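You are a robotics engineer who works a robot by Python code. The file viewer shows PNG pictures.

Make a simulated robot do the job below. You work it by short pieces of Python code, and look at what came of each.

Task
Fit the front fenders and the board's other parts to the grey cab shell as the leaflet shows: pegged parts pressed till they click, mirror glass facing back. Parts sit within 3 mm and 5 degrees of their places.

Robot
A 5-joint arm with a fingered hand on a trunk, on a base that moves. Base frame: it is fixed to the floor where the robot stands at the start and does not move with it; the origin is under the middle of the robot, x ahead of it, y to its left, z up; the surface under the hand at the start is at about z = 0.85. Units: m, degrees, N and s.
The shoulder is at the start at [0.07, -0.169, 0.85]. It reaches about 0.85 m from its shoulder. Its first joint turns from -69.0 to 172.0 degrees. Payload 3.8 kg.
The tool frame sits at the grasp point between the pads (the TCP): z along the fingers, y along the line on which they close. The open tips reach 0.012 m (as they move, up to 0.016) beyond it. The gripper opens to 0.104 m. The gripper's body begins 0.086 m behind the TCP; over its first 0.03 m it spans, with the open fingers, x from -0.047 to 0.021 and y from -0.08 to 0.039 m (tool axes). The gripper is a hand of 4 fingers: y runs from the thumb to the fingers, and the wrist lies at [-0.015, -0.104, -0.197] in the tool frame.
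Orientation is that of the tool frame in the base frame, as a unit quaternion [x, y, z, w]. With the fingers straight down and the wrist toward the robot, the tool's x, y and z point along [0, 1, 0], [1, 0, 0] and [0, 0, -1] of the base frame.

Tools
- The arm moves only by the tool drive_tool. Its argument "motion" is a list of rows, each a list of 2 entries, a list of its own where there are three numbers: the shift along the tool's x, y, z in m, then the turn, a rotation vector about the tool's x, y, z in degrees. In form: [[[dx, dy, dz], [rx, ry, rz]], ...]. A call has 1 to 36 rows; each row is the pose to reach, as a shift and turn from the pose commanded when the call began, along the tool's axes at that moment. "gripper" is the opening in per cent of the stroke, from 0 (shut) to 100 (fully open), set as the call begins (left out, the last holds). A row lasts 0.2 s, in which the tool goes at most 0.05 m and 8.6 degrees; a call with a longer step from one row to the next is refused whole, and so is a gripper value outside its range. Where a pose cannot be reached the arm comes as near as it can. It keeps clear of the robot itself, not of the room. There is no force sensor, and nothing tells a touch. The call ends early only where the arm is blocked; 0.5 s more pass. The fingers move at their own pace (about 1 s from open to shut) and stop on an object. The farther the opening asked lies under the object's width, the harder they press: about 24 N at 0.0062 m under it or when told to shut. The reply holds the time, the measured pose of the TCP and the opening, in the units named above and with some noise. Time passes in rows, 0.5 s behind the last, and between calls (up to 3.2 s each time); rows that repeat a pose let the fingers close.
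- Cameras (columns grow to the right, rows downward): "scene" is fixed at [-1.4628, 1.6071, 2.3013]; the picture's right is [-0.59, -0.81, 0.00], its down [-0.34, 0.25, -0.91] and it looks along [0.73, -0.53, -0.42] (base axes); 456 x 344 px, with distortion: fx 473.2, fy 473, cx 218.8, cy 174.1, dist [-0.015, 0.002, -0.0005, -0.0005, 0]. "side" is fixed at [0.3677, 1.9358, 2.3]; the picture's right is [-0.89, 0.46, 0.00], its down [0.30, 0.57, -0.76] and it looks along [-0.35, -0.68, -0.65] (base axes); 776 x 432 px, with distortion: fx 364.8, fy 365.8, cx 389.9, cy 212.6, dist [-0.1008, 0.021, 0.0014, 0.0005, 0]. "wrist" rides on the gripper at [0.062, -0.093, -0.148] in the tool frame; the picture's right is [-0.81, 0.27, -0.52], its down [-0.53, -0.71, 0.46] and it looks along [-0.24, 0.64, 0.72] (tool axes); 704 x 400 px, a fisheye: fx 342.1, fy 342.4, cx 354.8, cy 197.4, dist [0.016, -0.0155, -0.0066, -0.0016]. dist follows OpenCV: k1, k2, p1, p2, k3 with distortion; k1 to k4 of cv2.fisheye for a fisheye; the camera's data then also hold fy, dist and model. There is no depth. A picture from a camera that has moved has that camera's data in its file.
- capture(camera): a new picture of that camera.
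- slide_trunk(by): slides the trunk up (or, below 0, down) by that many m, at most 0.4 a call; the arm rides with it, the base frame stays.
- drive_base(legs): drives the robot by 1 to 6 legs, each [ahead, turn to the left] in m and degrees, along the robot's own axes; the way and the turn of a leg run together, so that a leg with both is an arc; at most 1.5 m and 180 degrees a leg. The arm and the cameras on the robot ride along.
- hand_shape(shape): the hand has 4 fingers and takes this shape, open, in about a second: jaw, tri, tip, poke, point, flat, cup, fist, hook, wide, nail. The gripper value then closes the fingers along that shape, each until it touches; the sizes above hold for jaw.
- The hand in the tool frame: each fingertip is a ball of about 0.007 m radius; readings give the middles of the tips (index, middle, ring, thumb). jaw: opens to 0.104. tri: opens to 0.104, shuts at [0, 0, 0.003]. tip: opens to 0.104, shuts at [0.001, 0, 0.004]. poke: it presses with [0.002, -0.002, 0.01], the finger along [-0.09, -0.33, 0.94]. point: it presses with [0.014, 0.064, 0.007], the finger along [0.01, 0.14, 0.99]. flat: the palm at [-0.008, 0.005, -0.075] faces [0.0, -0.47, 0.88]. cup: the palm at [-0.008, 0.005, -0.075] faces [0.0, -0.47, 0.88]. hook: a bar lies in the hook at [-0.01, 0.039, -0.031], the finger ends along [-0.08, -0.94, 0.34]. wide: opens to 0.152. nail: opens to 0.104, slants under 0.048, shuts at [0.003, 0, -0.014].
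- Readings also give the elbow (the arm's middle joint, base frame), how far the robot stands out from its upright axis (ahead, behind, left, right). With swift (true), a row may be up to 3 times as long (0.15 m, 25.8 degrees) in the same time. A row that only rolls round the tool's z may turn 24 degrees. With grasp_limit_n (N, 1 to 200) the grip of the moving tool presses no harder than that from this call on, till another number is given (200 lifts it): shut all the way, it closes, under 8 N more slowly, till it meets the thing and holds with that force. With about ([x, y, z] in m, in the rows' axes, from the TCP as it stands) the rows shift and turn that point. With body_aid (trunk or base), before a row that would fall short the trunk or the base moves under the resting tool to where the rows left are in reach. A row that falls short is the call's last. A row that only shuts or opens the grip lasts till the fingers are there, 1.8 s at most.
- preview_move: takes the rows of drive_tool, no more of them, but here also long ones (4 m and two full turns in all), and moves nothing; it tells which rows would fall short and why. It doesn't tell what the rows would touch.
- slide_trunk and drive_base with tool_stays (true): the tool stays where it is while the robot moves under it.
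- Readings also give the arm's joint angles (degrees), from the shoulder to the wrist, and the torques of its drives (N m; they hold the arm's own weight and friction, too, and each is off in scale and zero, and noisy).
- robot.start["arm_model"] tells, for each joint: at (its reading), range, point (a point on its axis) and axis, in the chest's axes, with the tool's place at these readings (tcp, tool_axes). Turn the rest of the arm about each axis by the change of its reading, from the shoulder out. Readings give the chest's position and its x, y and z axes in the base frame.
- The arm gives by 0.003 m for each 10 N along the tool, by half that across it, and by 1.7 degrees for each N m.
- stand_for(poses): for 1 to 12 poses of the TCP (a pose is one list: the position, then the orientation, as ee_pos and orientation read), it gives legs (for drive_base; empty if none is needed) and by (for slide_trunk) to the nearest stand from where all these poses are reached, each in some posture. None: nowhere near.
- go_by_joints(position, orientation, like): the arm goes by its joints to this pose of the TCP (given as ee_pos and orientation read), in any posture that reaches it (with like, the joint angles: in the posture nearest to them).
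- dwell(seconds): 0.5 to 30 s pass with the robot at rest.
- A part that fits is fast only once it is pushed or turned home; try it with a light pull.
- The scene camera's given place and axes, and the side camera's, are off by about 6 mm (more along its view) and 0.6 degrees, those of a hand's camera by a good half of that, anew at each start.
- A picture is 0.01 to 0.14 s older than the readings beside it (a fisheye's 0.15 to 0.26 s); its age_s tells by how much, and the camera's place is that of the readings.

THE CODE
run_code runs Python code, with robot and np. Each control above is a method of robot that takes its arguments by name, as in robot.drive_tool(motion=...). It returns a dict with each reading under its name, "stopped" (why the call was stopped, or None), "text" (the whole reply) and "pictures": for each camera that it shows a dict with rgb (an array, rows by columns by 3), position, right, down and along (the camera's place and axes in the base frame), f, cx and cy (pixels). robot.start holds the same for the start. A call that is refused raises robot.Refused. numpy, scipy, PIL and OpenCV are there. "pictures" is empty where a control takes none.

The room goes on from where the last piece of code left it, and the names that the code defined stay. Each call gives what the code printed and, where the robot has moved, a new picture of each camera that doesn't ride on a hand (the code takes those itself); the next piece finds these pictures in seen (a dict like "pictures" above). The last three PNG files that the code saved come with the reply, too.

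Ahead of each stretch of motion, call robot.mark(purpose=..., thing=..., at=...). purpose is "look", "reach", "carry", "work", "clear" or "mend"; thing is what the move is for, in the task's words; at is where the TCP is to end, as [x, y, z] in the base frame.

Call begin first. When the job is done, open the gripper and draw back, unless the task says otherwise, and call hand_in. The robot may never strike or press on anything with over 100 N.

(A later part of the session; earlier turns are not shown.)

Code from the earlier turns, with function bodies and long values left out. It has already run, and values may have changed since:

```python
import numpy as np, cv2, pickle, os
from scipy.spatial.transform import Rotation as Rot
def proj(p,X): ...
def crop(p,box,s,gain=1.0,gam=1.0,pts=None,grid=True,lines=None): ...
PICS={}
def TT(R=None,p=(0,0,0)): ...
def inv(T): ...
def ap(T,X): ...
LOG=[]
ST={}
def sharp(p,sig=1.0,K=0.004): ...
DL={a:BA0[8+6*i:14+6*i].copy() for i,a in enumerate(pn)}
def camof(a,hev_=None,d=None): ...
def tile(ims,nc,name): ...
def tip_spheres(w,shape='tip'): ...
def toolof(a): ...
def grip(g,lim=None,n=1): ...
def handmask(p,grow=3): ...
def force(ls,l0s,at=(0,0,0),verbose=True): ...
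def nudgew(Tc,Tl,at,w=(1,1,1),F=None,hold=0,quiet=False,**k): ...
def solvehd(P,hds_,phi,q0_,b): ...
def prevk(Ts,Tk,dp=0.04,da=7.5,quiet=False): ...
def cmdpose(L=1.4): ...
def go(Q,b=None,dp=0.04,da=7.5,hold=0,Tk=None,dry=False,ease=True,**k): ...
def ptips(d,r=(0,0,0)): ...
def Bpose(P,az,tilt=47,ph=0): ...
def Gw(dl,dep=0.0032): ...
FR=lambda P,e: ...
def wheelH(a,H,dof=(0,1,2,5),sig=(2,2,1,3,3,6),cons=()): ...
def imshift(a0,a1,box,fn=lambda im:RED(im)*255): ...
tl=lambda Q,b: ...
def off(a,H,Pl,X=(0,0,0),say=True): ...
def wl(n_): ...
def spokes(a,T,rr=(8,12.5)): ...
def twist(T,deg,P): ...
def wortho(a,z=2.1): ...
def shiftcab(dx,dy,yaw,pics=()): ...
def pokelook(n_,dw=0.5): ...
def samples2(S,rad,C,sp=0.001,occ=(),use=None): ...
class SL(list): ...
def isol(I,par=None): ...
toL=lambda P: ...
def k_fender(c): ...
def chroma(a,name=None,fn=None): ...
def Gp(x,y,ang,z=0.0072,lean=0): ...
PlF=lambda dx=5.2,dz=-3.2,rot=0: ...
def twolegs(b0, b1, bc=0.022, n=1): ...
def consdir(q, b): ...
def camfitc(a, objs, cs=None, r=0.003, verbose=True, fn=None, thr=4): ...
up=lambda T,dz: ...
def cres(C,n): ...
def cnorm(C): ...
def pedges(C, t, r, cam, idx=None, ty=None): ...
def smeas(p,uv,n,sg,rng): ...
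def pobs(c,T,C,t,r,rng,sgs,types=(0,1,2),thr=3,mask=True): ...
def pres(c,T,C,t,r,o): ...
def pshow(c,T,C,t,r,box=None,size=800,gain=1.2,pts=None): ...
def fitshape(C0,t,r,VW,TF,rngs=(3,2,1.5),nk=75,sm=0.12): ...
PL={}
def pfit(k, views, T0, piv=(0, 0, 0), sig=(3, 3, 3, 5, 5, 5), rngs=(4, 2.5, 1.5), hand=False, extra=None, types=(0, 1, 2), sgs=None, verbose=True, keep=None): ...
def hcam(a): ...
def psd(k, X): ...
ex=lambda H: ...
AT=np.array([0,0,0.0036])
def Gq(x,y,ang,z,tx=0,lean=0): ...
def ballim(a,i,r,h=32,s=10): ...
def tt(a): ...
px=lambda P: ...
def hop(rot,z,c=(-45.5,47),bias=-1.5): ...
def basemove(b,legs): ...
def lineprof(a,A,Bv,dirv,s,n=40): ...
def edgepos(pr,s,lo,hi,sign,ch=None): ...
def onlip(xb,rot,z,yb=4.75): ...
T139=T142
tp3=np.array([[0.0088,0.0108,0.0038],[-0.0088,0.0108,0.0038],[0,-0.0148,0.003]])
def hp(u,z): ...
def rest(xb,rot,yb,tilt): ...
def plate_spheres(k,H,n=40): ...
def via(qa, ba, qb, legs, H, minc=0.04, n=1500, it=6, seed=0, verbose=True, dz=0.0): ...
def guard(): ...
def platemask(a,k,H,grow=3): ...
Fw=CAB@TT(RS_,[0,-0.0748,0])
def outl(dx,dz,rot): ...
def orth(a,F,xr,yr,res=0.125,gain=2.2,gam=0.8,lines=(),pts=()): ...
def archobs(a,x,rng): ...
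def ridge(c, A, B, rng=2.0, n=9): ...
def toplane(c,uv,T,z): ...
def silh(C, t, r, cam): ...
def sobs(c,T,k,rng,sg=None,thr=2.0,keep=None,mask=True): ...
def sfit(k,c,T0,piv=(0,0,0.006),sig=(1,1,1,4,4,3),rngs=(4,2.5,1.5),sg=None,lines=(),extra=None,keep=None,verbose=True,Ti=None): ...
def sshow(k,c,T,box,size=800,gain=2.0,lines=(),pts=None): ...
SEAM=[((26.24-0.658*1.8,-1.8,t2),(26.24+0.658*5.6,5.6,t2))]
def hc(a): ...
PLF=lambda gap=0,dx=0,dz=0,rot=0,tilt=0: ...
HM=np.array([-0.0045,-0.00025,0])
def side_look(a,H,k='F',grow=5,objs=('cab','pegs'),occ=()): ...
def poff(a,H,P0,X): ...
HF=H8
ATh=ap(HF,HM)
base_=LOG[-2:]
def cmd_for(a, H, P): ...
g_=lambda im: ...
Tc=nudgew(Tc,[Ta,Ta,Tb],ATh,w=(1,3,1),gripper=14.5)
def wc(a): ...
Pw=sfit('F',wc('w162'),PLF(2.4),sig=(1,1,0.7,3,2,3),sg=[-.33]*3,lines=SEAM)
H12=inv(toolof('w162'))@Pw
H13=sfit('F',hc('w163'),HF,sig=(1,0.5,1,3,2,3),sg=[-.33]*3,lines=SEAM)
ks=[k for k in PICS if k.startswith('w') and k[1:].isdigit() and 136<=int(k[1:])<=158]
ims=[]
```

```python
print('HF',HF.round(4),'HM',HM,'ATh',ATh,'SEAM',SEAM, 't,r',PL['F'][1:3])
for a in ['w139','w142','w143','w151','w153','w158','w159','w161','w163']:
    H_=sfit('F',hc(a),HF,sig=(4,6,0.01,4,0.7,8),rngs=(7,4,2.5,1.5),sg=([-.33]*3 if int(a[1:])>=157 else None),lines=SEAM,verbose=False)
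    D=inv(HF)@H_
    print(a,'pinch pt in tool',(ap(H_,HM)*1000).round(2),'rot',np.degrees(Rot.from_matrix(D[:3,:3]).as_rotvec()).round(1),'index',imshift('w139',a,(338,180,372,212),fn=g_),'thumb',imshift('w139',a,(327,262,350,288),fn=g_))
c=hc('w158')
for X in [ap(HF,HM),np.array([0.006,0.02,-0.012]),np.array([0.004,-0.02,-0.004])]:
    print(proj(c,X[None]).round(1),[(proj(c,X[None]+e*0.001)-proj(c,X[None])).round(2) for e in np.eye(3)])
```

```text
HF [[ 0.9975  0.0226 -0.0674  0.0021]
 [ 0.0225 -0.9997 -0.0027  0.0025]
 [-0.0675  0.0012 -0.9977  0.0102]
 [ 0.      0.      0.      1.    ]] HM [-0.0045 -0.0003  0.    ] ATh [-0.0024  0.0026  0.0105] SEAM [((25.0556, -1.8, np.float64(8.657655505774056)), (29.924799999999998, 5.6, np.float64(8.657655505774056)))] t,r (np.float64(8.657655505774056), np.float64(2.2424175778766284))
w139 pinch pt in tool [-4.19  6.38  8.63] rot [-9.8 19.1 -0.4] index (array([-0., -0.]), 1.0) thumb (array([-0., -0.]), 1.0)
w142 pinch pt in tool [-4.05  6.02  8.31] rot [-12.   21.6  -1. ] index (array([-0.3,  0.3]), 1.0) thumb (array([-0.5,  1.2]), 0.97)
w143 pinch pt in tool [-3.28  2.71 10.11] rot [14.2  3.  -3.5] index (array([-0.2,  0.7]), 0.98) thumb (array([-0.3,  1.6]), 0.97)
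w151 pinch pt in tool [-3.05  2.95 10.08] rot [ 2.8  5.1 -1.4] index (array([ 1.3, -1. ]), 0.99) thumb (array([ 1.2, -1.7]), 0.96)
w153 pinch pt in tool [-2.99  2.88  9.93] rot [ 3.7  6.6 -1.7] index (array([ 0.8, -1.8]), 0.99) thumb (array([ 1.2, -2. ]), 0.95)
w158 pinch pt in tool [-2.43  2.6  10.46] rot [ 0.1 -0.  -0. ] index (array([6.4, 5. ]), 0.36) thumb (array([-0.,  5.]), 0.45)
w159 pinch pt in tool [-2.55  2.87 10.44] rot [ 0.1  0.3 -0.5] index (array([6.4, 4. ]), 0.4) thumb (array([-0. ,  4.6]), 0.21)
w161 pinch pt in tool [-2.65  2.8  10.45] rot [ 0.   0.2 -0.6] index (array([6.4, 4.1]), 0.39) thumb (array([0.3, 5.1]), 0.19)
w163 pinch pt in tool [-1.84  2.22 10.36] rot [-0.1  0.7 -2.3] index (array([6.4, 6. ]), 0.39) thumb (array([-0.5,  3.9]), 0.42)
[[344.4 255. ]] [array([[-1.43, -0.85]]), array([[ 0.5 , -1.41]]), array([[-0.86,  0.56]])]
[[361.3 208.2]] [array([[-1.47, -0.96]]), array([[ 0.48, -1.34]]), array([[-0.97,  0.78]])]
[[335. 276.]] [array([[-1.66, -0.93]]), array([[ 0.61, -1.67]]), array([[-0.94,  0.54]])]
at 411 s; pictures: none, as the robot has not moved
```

```python
print(AT,tp3); print(tip_spheres(0.0104,'tri'))
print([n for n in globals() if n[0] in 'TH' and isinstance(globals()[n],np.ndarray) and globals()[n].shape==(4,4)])
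H139=inv(toolof('w139'))@T139
print((ap(H139,HM)*1000).round(2),np.degrees(Rot.from_matrix((inv(HF)@H139)[:3,:3]).as_rotvec()).round(1), DL['w139']*1000)
tile([sshow('F',hc('w139'),H139,(280,190,380,290),900,1.2,lines=SEAM),sshow('F',hc('w153'),HF,(280,190,380,290),900,1.2,lines=SEAM),sshow('F',hc('w158'),HF,(280,190,380,290),900,2.4,lines=SEAM),sshow('F',hc('w163'),H13,(280,190,380,290),900,2.4,lines=SEAM)],2,'v1.png')
```

```text
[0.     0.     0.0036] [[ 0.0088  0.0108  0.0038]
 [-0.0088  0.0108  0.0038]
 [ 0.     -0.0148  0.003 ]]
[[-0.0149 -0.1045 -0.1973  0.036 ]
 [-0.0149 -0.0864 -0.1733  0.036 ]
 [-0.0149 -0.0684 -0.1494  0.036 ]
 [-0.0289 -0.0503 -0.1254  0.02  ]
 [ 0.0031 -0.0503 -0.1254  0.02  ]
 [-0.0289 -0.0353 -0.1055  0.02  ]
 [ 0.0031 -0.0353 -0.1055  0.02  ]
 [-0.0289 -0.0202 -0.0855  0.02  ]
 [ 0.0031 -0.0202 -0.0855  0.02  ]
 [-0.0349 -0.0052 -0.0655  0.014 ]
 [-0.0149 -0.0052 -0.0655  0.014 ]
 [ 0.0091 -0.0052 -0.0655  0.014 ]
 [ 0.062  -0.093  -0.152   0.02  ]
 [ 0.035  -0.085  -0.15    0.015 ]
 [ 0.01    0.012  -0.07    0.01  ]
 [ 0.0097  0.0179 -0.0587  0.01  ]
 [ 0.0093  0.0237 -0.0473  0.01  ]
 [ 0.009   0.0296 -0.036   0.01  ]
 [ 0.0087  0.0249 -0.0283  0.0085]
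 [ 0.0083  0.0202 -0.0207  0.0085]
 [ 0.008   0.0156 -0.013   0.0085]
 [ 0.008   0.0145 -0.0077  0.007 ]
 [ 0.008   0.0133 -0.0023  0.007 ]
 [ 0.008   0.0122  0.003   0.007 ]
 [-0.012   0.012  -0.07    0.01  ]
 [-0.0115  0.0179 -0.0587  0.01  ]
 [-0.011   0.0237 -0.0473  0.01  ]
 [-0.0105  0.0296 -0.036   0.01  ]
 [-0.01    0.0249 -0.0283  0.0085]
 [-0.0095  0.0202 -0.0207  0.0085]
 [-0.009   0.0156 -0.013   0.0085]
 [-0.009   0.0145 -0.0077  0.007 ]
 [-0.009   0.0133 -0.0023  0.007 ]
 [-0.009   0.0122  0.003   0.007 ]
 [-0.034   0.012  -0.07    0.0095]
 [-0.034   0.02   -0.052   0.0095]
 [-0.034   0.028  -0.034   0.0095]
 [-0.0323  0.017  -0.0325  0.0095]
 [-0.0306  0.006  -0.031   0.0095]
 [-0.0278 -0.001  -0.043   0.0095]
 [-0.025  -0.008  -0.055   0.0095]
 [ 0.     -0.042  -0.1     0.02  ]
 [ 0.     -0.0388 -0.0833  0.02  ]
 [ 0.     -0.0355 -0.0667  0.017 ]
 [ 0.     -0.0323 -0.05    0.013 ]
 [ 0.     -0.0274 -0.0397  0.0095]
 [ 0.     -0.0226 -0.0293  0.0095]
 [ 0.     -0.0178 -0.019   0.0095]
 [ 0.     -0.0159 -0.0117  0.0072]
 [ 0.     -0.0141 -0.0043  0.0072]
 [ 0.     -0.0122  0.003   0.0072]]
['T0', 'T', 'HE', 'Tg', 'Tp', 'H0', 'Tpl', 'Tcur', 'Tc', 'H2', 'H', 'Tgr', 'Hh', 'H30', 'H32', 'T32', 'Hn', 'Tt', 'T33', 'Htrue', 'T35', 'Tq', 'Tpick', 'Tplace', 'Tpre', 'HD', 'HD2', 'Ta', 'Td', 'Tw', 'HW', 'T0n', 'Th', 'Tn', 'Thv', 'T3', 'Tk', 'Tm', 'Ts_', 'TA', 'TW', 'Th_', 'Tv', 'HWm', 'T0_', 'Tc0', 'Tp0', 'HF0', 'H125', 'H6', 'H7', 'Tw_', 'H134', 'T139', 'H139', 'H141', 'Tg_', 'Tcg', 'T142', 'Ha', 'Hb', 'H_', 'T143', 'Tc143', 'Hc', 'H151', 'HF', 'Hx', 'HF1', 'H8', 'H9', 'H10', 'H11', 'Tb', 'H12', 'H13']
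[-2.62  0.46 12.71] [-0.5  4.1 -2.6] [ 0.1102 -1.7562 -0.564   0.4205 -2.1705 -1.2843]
at 411 s; pictures: v1.png
```

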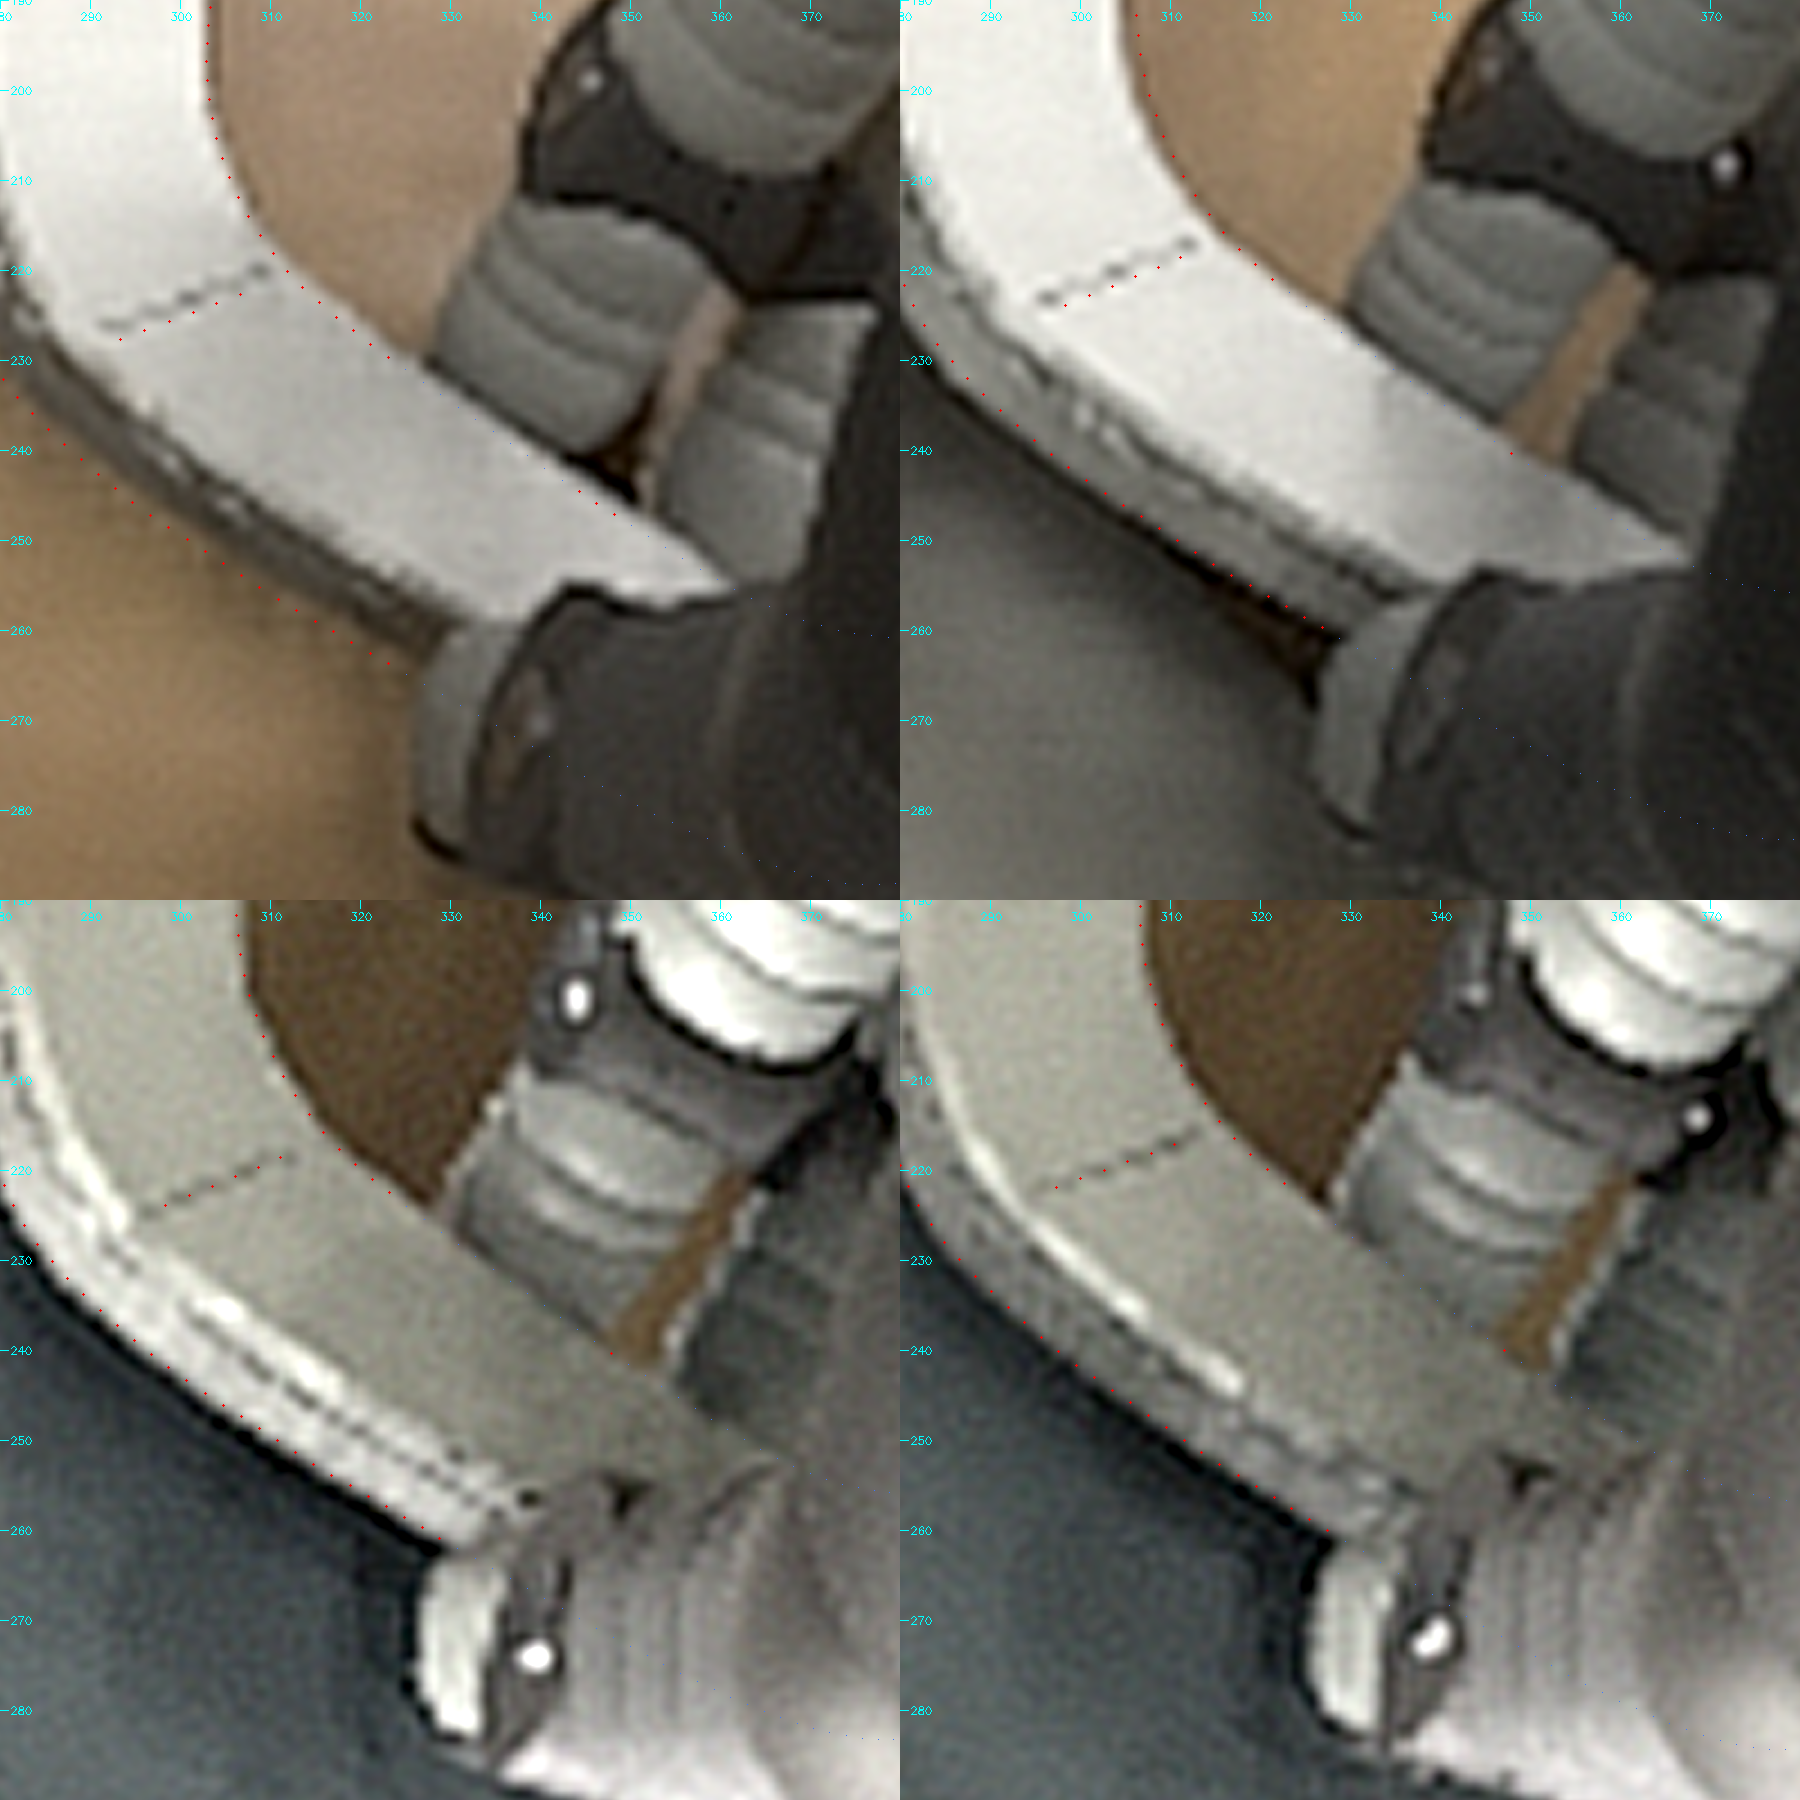

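```python
robot.mark(purpose='work',thing='right front fender',at=[float(x) for x in Tc[:3,3].round(3)])
H13=sfit('F',hc('w163'),HF,sig=(2,2,0.3,3,2,4),sg=[-.33]*3,lines=SEAM)
Tc=nudgew(Tc,[cmd_for('w163',H13,PLF(4.6,tilt=0.7))],ATh,w=(1,3,1),grasp_limit_n=3.5)
side_look('w164',H13)
force(LOG[-2:],base_,ATh)
poff('w164',H13,PLF(),HM)
H14=sfit('F',hc('w164'),H13,sig=(1,0.4,1,3,2,3),sg=[-.33]*3,lines=SEAM)
poff('w164',H14,PLF(),HM)
def shifts(a,b): print('tip',imshift(a,b,(298,116,320,135),fn=g_),'bend',imshift(a,b,(280,205,330,245),fn=g_),'index',imshift(a,b,(340,185,372,212),fn=g_),'thumb',imshift(a,b,(327,264,350,288),fn=g_))
shifts('w163','w164')
print((Tc[:3,3]-toolof('w164')[:3,3])@Fw[:3,:3]*1000)
tile([crop(sharp(PICS[a]),(250,110,400,300),4,2.2,0.8) for a in ('w163','w164')],2,'v1.png')
```

```text
sfit n 130 med 0.20 line 0.14 d [ 0.65  0.18  0.01 -0.34  0.92 -2.27] sd [0.11 0.23 0.29 0.77 0.55 0.2 ]
end q [ -45.   109.8   85.6   61.7 -130.7] mm 0.00 deg [0.45 0.01 0.35]
nudge t 411.9 None w 0.0073 tq [ 9.61  9.91  0.64  0.76 -0.07] []
cam w164 coarse 0.80 [-0.6  0.9  2.  -0.8 -2.2  0.6] [412, 74]
t 412.4 hand pushes (cab axes) [-0.6 -0.9  0.3] res [ 0.12 -0.17  0.05 -0.02 -0.01]
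w164 offset (rear, up, out) mm [-0.17  0.18  4.79] deg [ 1.13  0.53 -0.19]
 sfit n 130 med 0.16 line 0.06 d [ 0.02  0.18  0.02  2.06 -0.45 -0.83] sd [0.11 0.36 0.62 0.7  0.59 0.21]
w164 offset (rear, up, out) mm [-0.11  0.64  4.77] deg [ 3.2   0.12 -1.04]
tip (array([ 1.5, -0. ]), 0.89) bend (array([ 0.9, -0. ]), 0.99) index (array([0.7, 0.1]), 1.0) thumb (array([-0. ,  0.8]), 0.98)
[-0.8631  0.1743 -0.3494]
at 412 s; pictures: scene, side, v1.png
```

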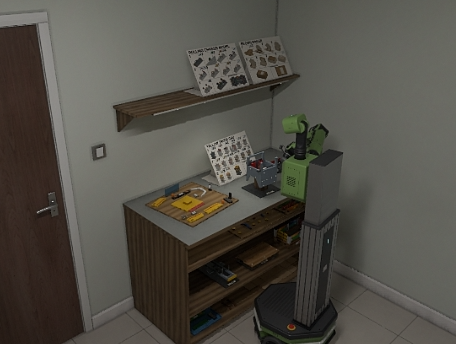

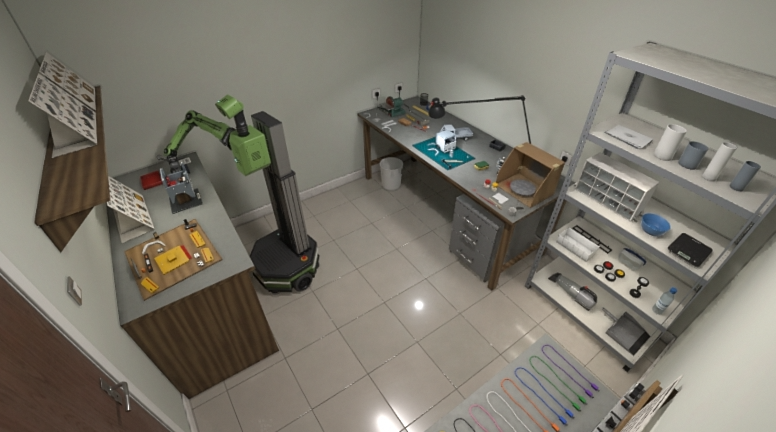

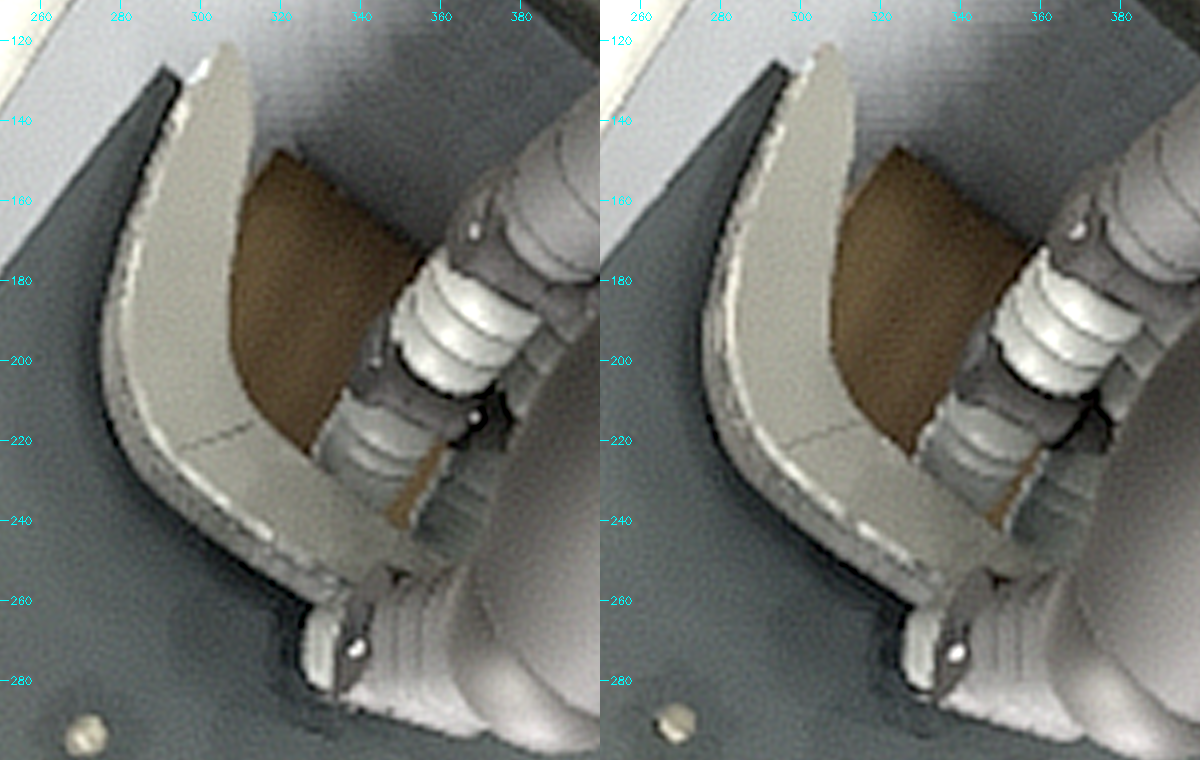

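```python
Tc=nudgew(Tc,[cmd_for('w164',H14,PLF(4.6,tilt=2.8)),cmd_for('w164',H14,PLF(4.4,tilt=2.8)),cmd_for('w164',H14,PLF(2.4,tilt=2.8))],ATh,w=(1,3,1))
side_look('w165',H14)
force(LOG[-2:],base_,ATh)
poff('w165',H14,PLF(),HM)
H15=sfit('F',hc('w165'),H14,sig=(1,0.4,1,3,2,3),sg=[-.33]*3,lines=SEAM)
poff('w165',H15,PLF(),HM)
shifts('w164','w165')
print((Tc[:3,3]-toolof('w165')[:3,3])@Fw[:3,:3]*1000)
tile([crop(sharp(PICS[a]),(250,110,400,300),4,2.2,0.8) for a in ('w164','w165')],2,'v1.png')
```

```text
end q [ -44.8  109.6   86.3   60.7 -131.5] mm 0.00 deg [0.36 0.01 0.29]
nudge t 413.2 None w 0.0074 tq [ 9.48 10.78  0.89  0.5   0.04] []
cam w165 coarse 0.80 [ 1.7  0.7 -0.2  0.5 -1.2  1.4] [388, 75]
t 413.7 hand pushes (cab axes) [-0.3  0.5 -0.8] res [ 0.06  0.09  0.   -0.03 -0.03]
w165 offset (rear, up, out) mm [ 0.73 -0.02  3.15] deg [2.99 0.2  0.02]
 sfit n 129 med 0.15 line 0.06 d [-0.39 -0.05  0.05 -1.88 -0.03  0.53] sd [0.1  0.31 0.52 0.8  0.59 0.2 ]
w165 offset (rear, up, out) mm [ 0.36 -0.31  3.2 ] deg [1.1  0.12 0.54]
tip (array([ 0.8, -1.9]), 0.91) bend (array([0.4, 0.4]), 0.98) index (array([ 0.1, -0. ]), 1.0) thumb (array([0.3, 0.5]), 0.98)
[-1.5793  0.1592 -1.0983]
at 414 s; pictures: scene, side, v1.png
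```

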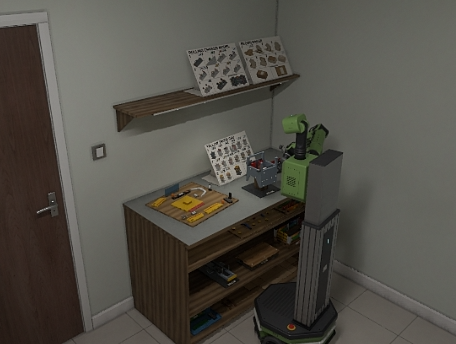

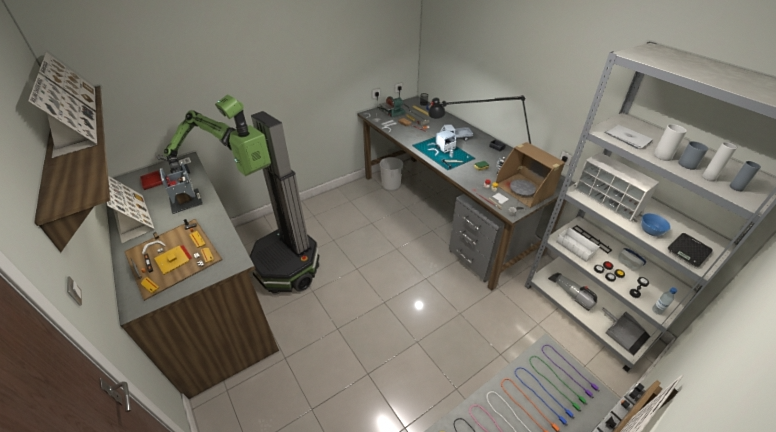

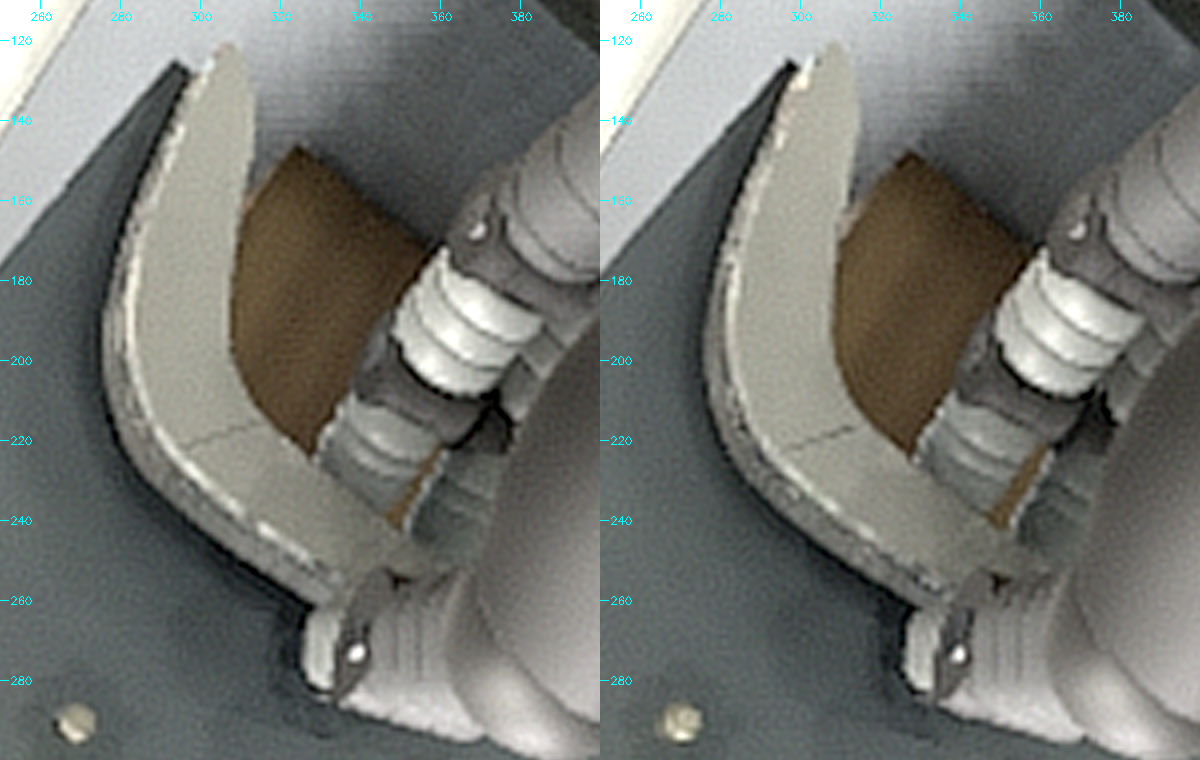

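```python
Tc=nudgew(Tc,[cmd_for('w165',H15,PLF(0.2,tilt=1.1,dx=0.1,dz=-0.3,rot=0.3))],ATh,w=(1,3,1))
side_look('w166',H15)
force(LOG[-2:],base_,ATh)
poff('w166',H15,PLF(),HM)
H16=sfit('F',hc('w166'),H15,sig=(1,0.4,1,3,2,3),sg=[-.33]*3,lines=SEAM)
poff('w166',H16,PLF(),HM)
shifts('w165','w166')
print((Tc[:3,3]-toolof('w166')[:3,3])@Fw[:3,:3]*1000)
tile([crop(sharp(PICS[a]),(250,110,400,300),4,2.2,0.8) for a in ('w165','w166')],2,'v1.png')
```

```text
end q [ -44.7  109.8   86.9   60.2 -131.1] mm 0.00 deg [-0.01 -0.   -0.  ]
nudge t 414.1 None w 0.0076 tq [ 8.75 10.36  2.76  0.9  -0.09] []
cam w166 coarse 0.81 [ 0.3  1.6 -0.3  0.3 -3.2 -1.4] [388, 78]
t 414.6 hand pushes (cab axes) [-1.1  5.2 -1.8] res [ 0.22 -0.35  0.1  -0.03 -0.02]
w166 offset (rear, up, out) mm [-0.14 -0.63  2.6 ] deg [ 1.23 -0.    0.53]
 sfit n 126 med 0.16 line 0.17 d [ 0.08 -0.02 -0.05 -1.3   0.65  0.08] sd [0.11 0.3  0.54 0.82 0.59 0.21]
w166 offset (rear, up, out) mm [-0.13 -0.8   2.61] deg [-0.08  0.61  0.62]
tip (array([ 0.4, -0.1]), 0.92) bend (array([-0.7, -0.3]), 0.98) index (array([-0. ,  0.1]), 0.99) thumb (array([-0.1,  0.1]), 0.99)
[-1.3293  0.5058 -3.5063]
at 415 s; pictures: scene, side, v1.png
```

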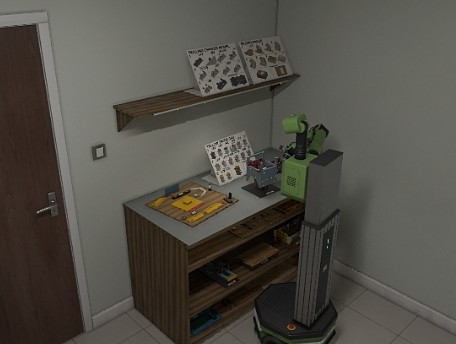

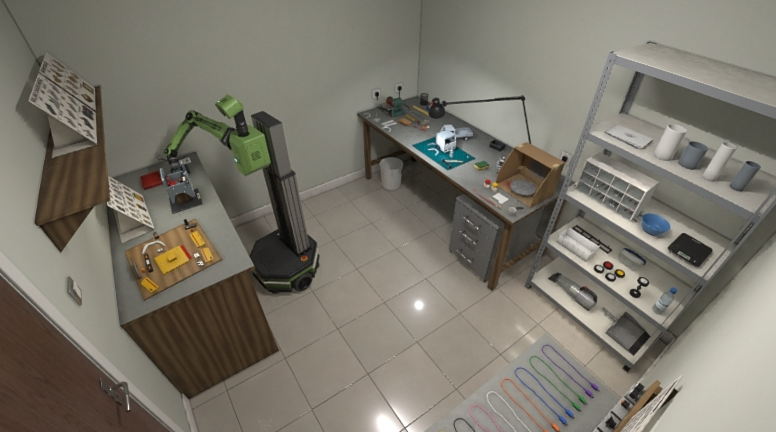

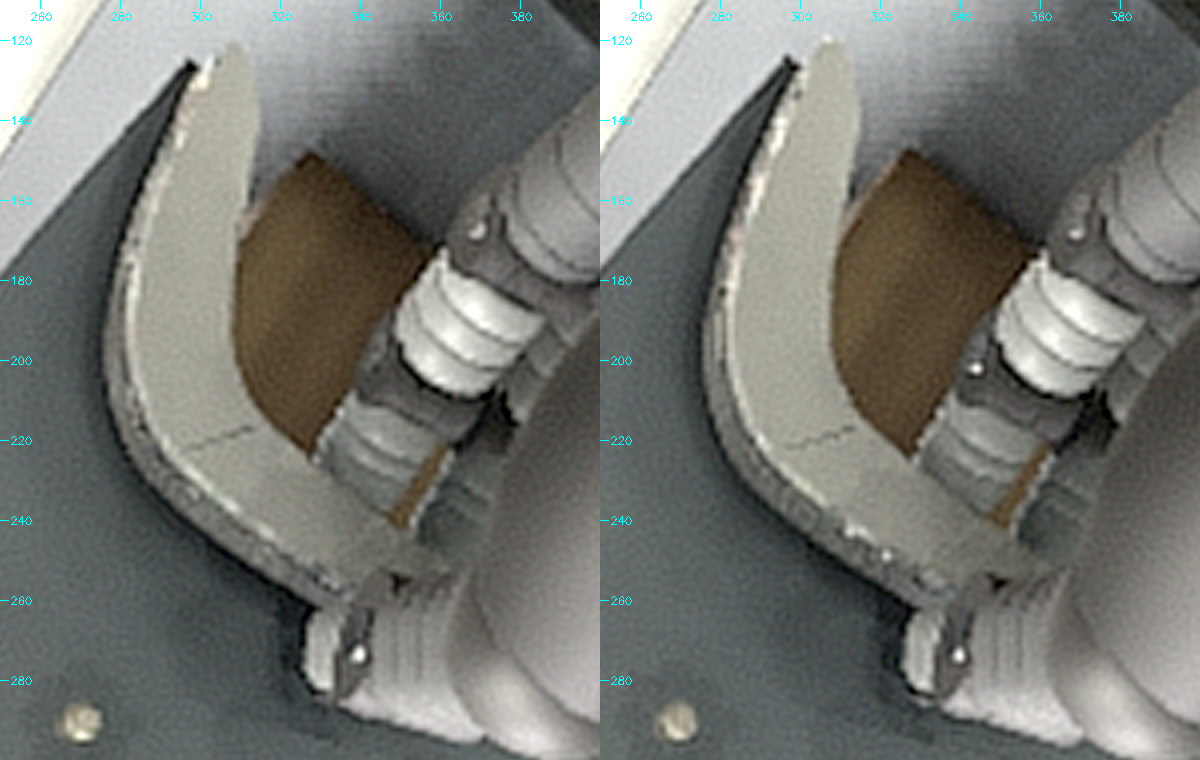

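```python
grip(19,8)
side_look('w167',H16)
force(LOG[-2:],base_,ATh)
poff('w167',H16,PLF(),HM)
P167=sfit('F',wc('w167'),toolof('w166')@H16,sig=(1.5,2,0.5,3,2,3),sg=[-.33]*3,lines=SEAM)
poff('w167',inv(toolof('w167'))@P167,PLF(),HM)
shifts('w166','w167')
print((Tc[:3,3]-toolof('w167')[:3,3])@Fw[:3,:3]*1000)
tile([crop(sharp(PICS[a]),(250,110,400,300),4,2.2,0.8) for a in ('w166','w167')],2,'v1.png')
```

```text
grip t 416.1 w 0.021 tips [0.0093, 0.018, 0.0039] [-0.0011, -0.0169, 0.0034] None
cam w167 coarse 0.83 [ 0.5  1.5 -0.3 -0.4 -4.  -1.2] [377, 77]
t 416.6 hand pushes (cab axes) [-0.4  4.1  0.9] res [ 0.09  0.05  0.01 -0.03 -0.03]
w167 offset (rear, up, out) mm [-0.24 -1.27  2.23] deg [-0.03  0.6   0.58]
 sfit n 146 med 0.19 line 0.11 d [ 0.11  0.26  0.35  0.56 -0.51 -0.1 ] sd [0.11 0.41 0.67 0.75 0.42 0.19]
w167 offset (rear, up, out) mm [ 0.03 -0.47  2.92] deg [0.49 0.12 0.51]
tip (array([-0.1, -0.1]), 0.96) bend (array([-0.2, -0. ]), 0.98) index (array([ 1.9, -6.4]), 0.99) thumb (array([-1.4,  6.4]), 0.52)
[-1.2208  0.9932 -3.1257]
at 417 s; pictures: scene, side, v1.png
```

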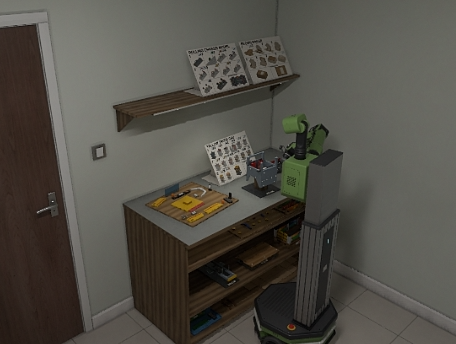

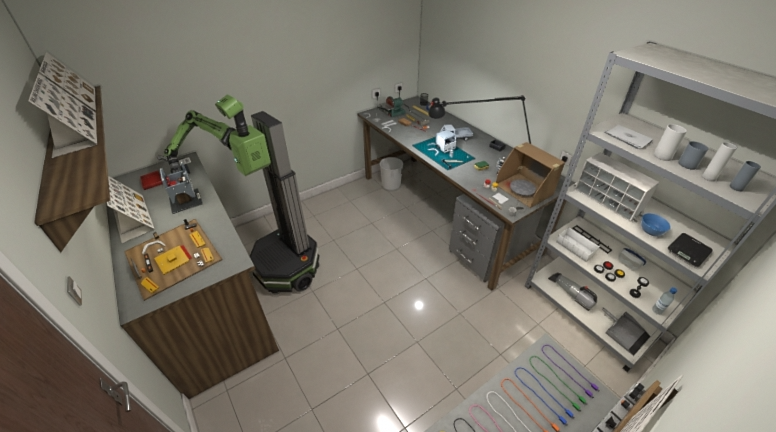

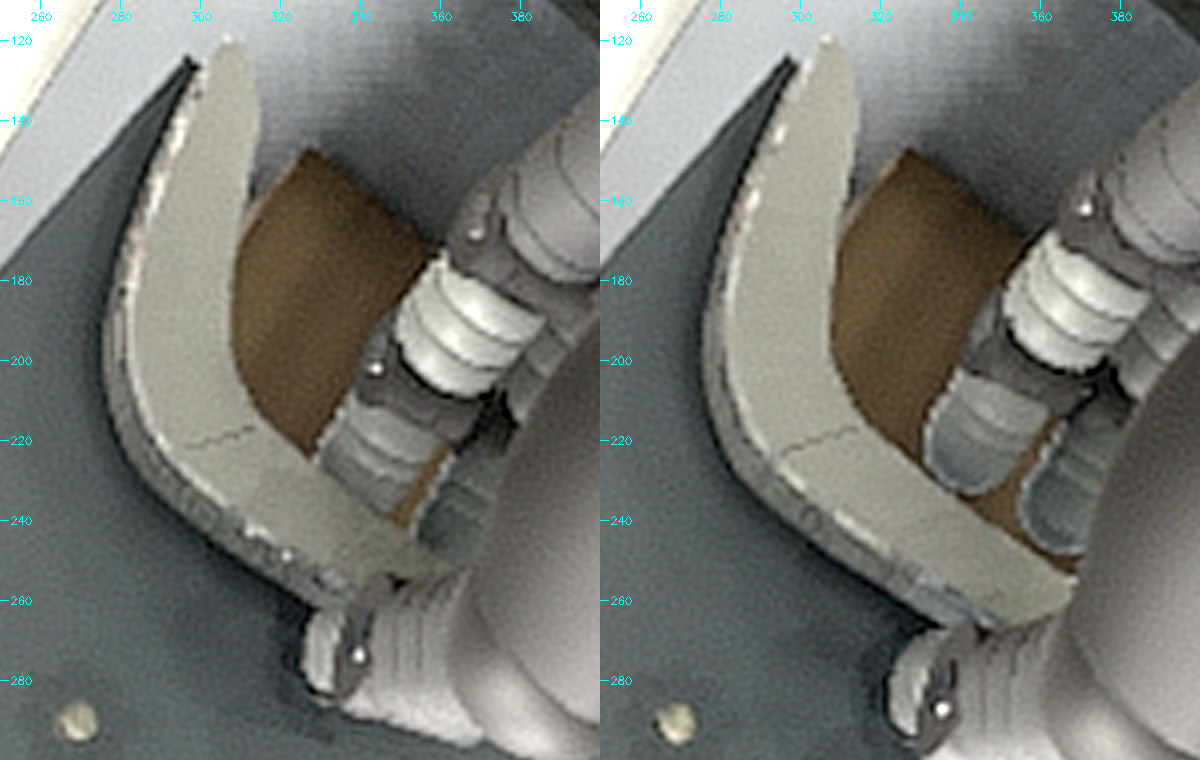

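```python
outw=lambda T,d,dx=0,dz=0,F=None: TT(None,(Fw if F is None else F)[:3,:3]@np.array([dx,dz,d])/1000)@T
Tc0=Tc.copy()   # thumb on the wall with about 3 mm of command beyond
Tc=nudgew(Tc,[outw(Tc0,8,0,0.3),outw(Tc0,16.5,0,0.3)],ATh,w=(1,3,1))
grip(0,24)
base_=LOG[-2:]
Tc=nudgew(Tc,[outw(Tc0,11,0,0.3),outw(Tc0,6.5,0,0.3)],ATh,w=(1,3,1))
side_look('w168',inv(ST['T'])@P167)
force(LOG[-2:],base_,ATh)
poff('w168',H16,PLF(),HM)
P168=sfit('F',wc('w168'),P167,sig=(0.3,0.3,3,3,2,1),sg=[-.33]*3,lines=SEAM)
poff('w168',inv(toolof('w168'))@P168,PLF(),HM)
print((Tc[:3,3]-toolof('w168')[:3,3])@Fw[:3,:3]*1000, ST['r']['fingertips'])
tile([crop(sharp(PICS[a]),(250,110,400,300),4,2.2,0.8) for a in ('w167','w168')],2,'v1.png')
```

```text
end q [ -45.5  109.1   83.5   63.6 -132.1] mm 0.00 deg [0.33 0.01 0.26]
nudge t 417.5 None w 0.0204 tq [ 8.94 10.64  0.31  0.73 -0.01] []
grip t 418.8 w 0.0001 tips [0.0088, 0.0029, 0.0046] [-0.0005, -0.0053, 0.0027] None
end q [ -45.   109.5   85.6   61.6 -131.5] mm 0.00 deg [0.17 0.01 0.14]
nudge t 419.8 None w 0.0001 tq [ 8.81 11.17  4.03  1.78 -0.24] []
cam w168 coarse 0.86 [-0.   0.1  1.2 -1.  -4.2  0.9] [376, 65]
t 420.3 hand pushes (cab axes) [-2.2  7.3  0.5] res [ 0.29 -0.35  0.12 -0.05 -0.04]
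w168 offset (rear, up, out) mm [ 0.22 -2.25 10.19] deg [0.14 0.46 0.58]
 sfit n 142 med 0.16 line 0.12 d [-0.12  0.09 -2.73 -0.21 -0.94  0.05] sd [0.11 0.31 0.63 0.67 0.54 0.18]
w168 offset (rear, up, out) mm [-0.   -0.38  0.11] deg [ 0.3  -0.83  0.55]
[-1.6296  2.267  -4.6054] [[0.0115, -0.0011, 0.0032], [-0.0094, -0.0021, 0.0011], [-0.0253, -0.0048, -0.066], [0.0018, 0.002, -0.0002]]
at 420 s; pictures: scene, side, v1.png
```

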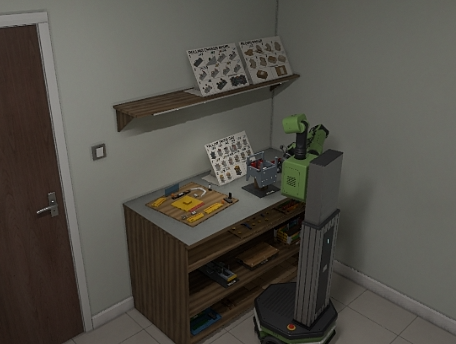

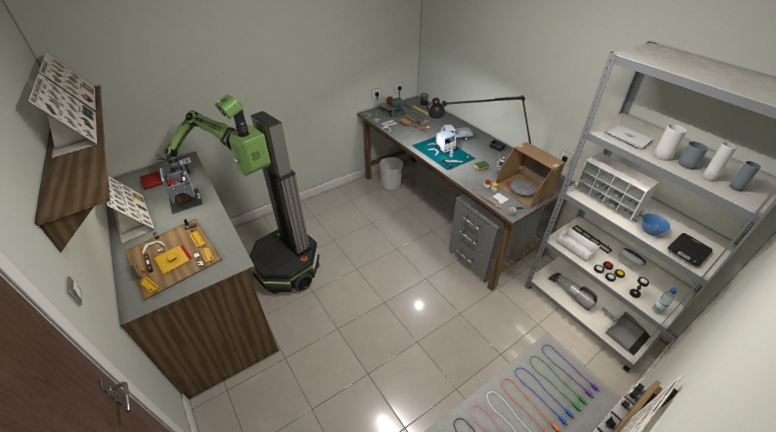

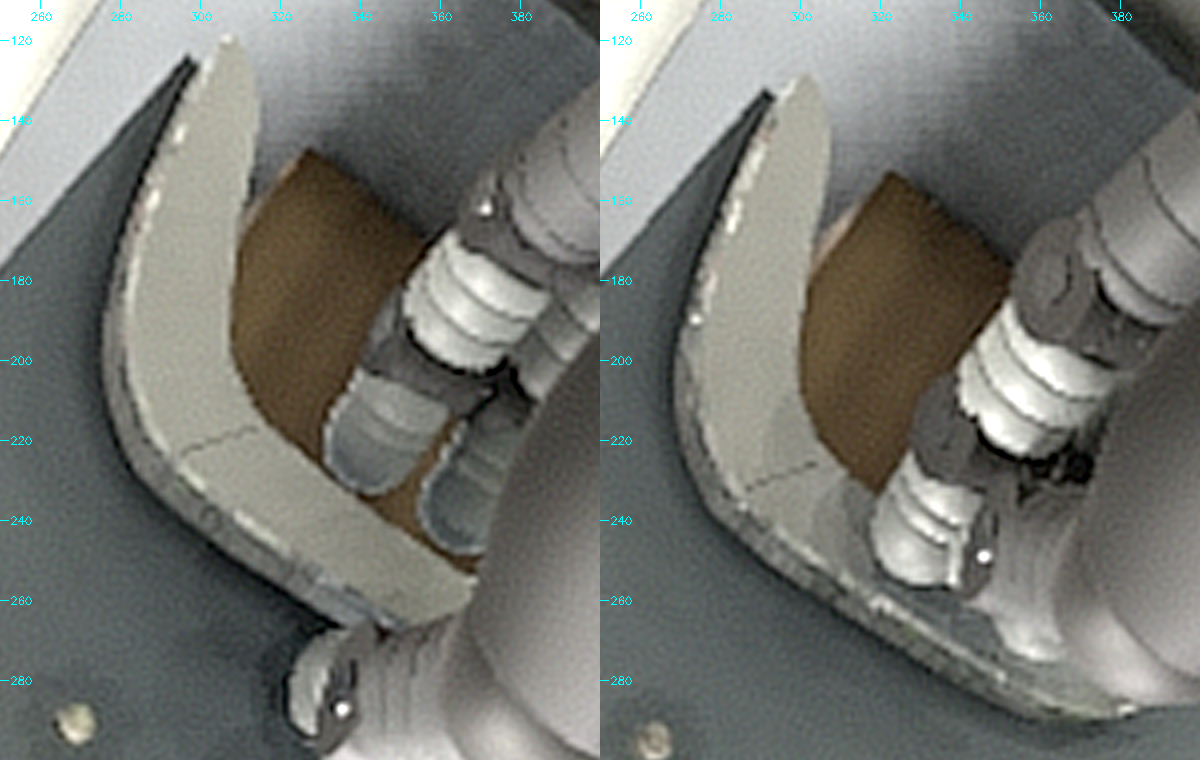

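```python
Tc=nudgew(Tc,[outw(Tc0,2.0,0,0.3)],ATh,w=(1,3,1))
side_look('w169',inv(ST['T'])@P168)
force(LOG[-2:],base_,ATh)
poff('w169',H16,PLF(),HM)
P169=sfit('F',wc('w169'),P168,sig=(0.3,0.3,3,3,2,1),sg=[-.33]*3,lines=SEAM)
poff('w169',inv(toolof('w169'))@P169,PLF(),HM)
print((Tc[:3,3]-toolof('w169')[:3,3])@Fw[:3,:3]*1000, ST['r']['fingertips'])
print('leaflet',imshift('w168','w169',(20,20,140,150),fn=g_),'plate',imshift('w168','w169',(295,35,340,80),fn=g_),'cab corner',imshift('w168','w169',(115,355,155,398),fn=g_),'board',imshift('w168','w169',(100,170,170,250),fn=g_))
tile([crop(sharp(PICS[a]),(250,110,400,300),4,2.2,0.8) for a in ('w168','w169')],2,'v1.png')
```

```text
end q [ -44.8  109.7   86.5   60.7 -131.2] mm 0.00 deg [0.08 0.   0.06]
nudge t 421.0 None w 0.0001 tq [ 8.86 12.01  5.17  1.99 -0.21] []
cam w169 coarse 0.84 [ 3.  -1.6 -1.  -2.9 -2.6  0.6] [366, 66]
t 421.6 hand pushes (cab axes) [-3.1 11.9 -1. ] res [ 0.06  0.02  0.01 -0.02 -0.02]
w169 offset (rear, up, out) mm [ 1.45 -1.76 10.12] deg [-0.05  0.25  0.63]
 sfit n 146 med 0.14 line 0.04 d [-0.01  0.09  0.16  0.29  0.1  -0.16] sd [0.1  0.3  0.59 0.59 0.5  0.17]
w169 offset (rear, up, out) mm [-0.03 -0.25  0.28] deg [ 0.58 -0.72  0.4 ]
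[-2.8289  1.7609 -9.0359] [[0.008, 0.0004, 0.0029], [-0.0097, -0.0019, 0.0008], [-0.0257, -0.0035, -0.0661], [0.0, 0.0031, 0.0004]]
leaflet (array([ 0.7, -1.6]), 0.99) plate (array([1.5, 1. ]), 1.0) cab corner (array([2.6, 0.9]), 1.0) board (array([0.7, 0.1]), 0.99)
at 422 s; pictures: scene, side, v1.png
```

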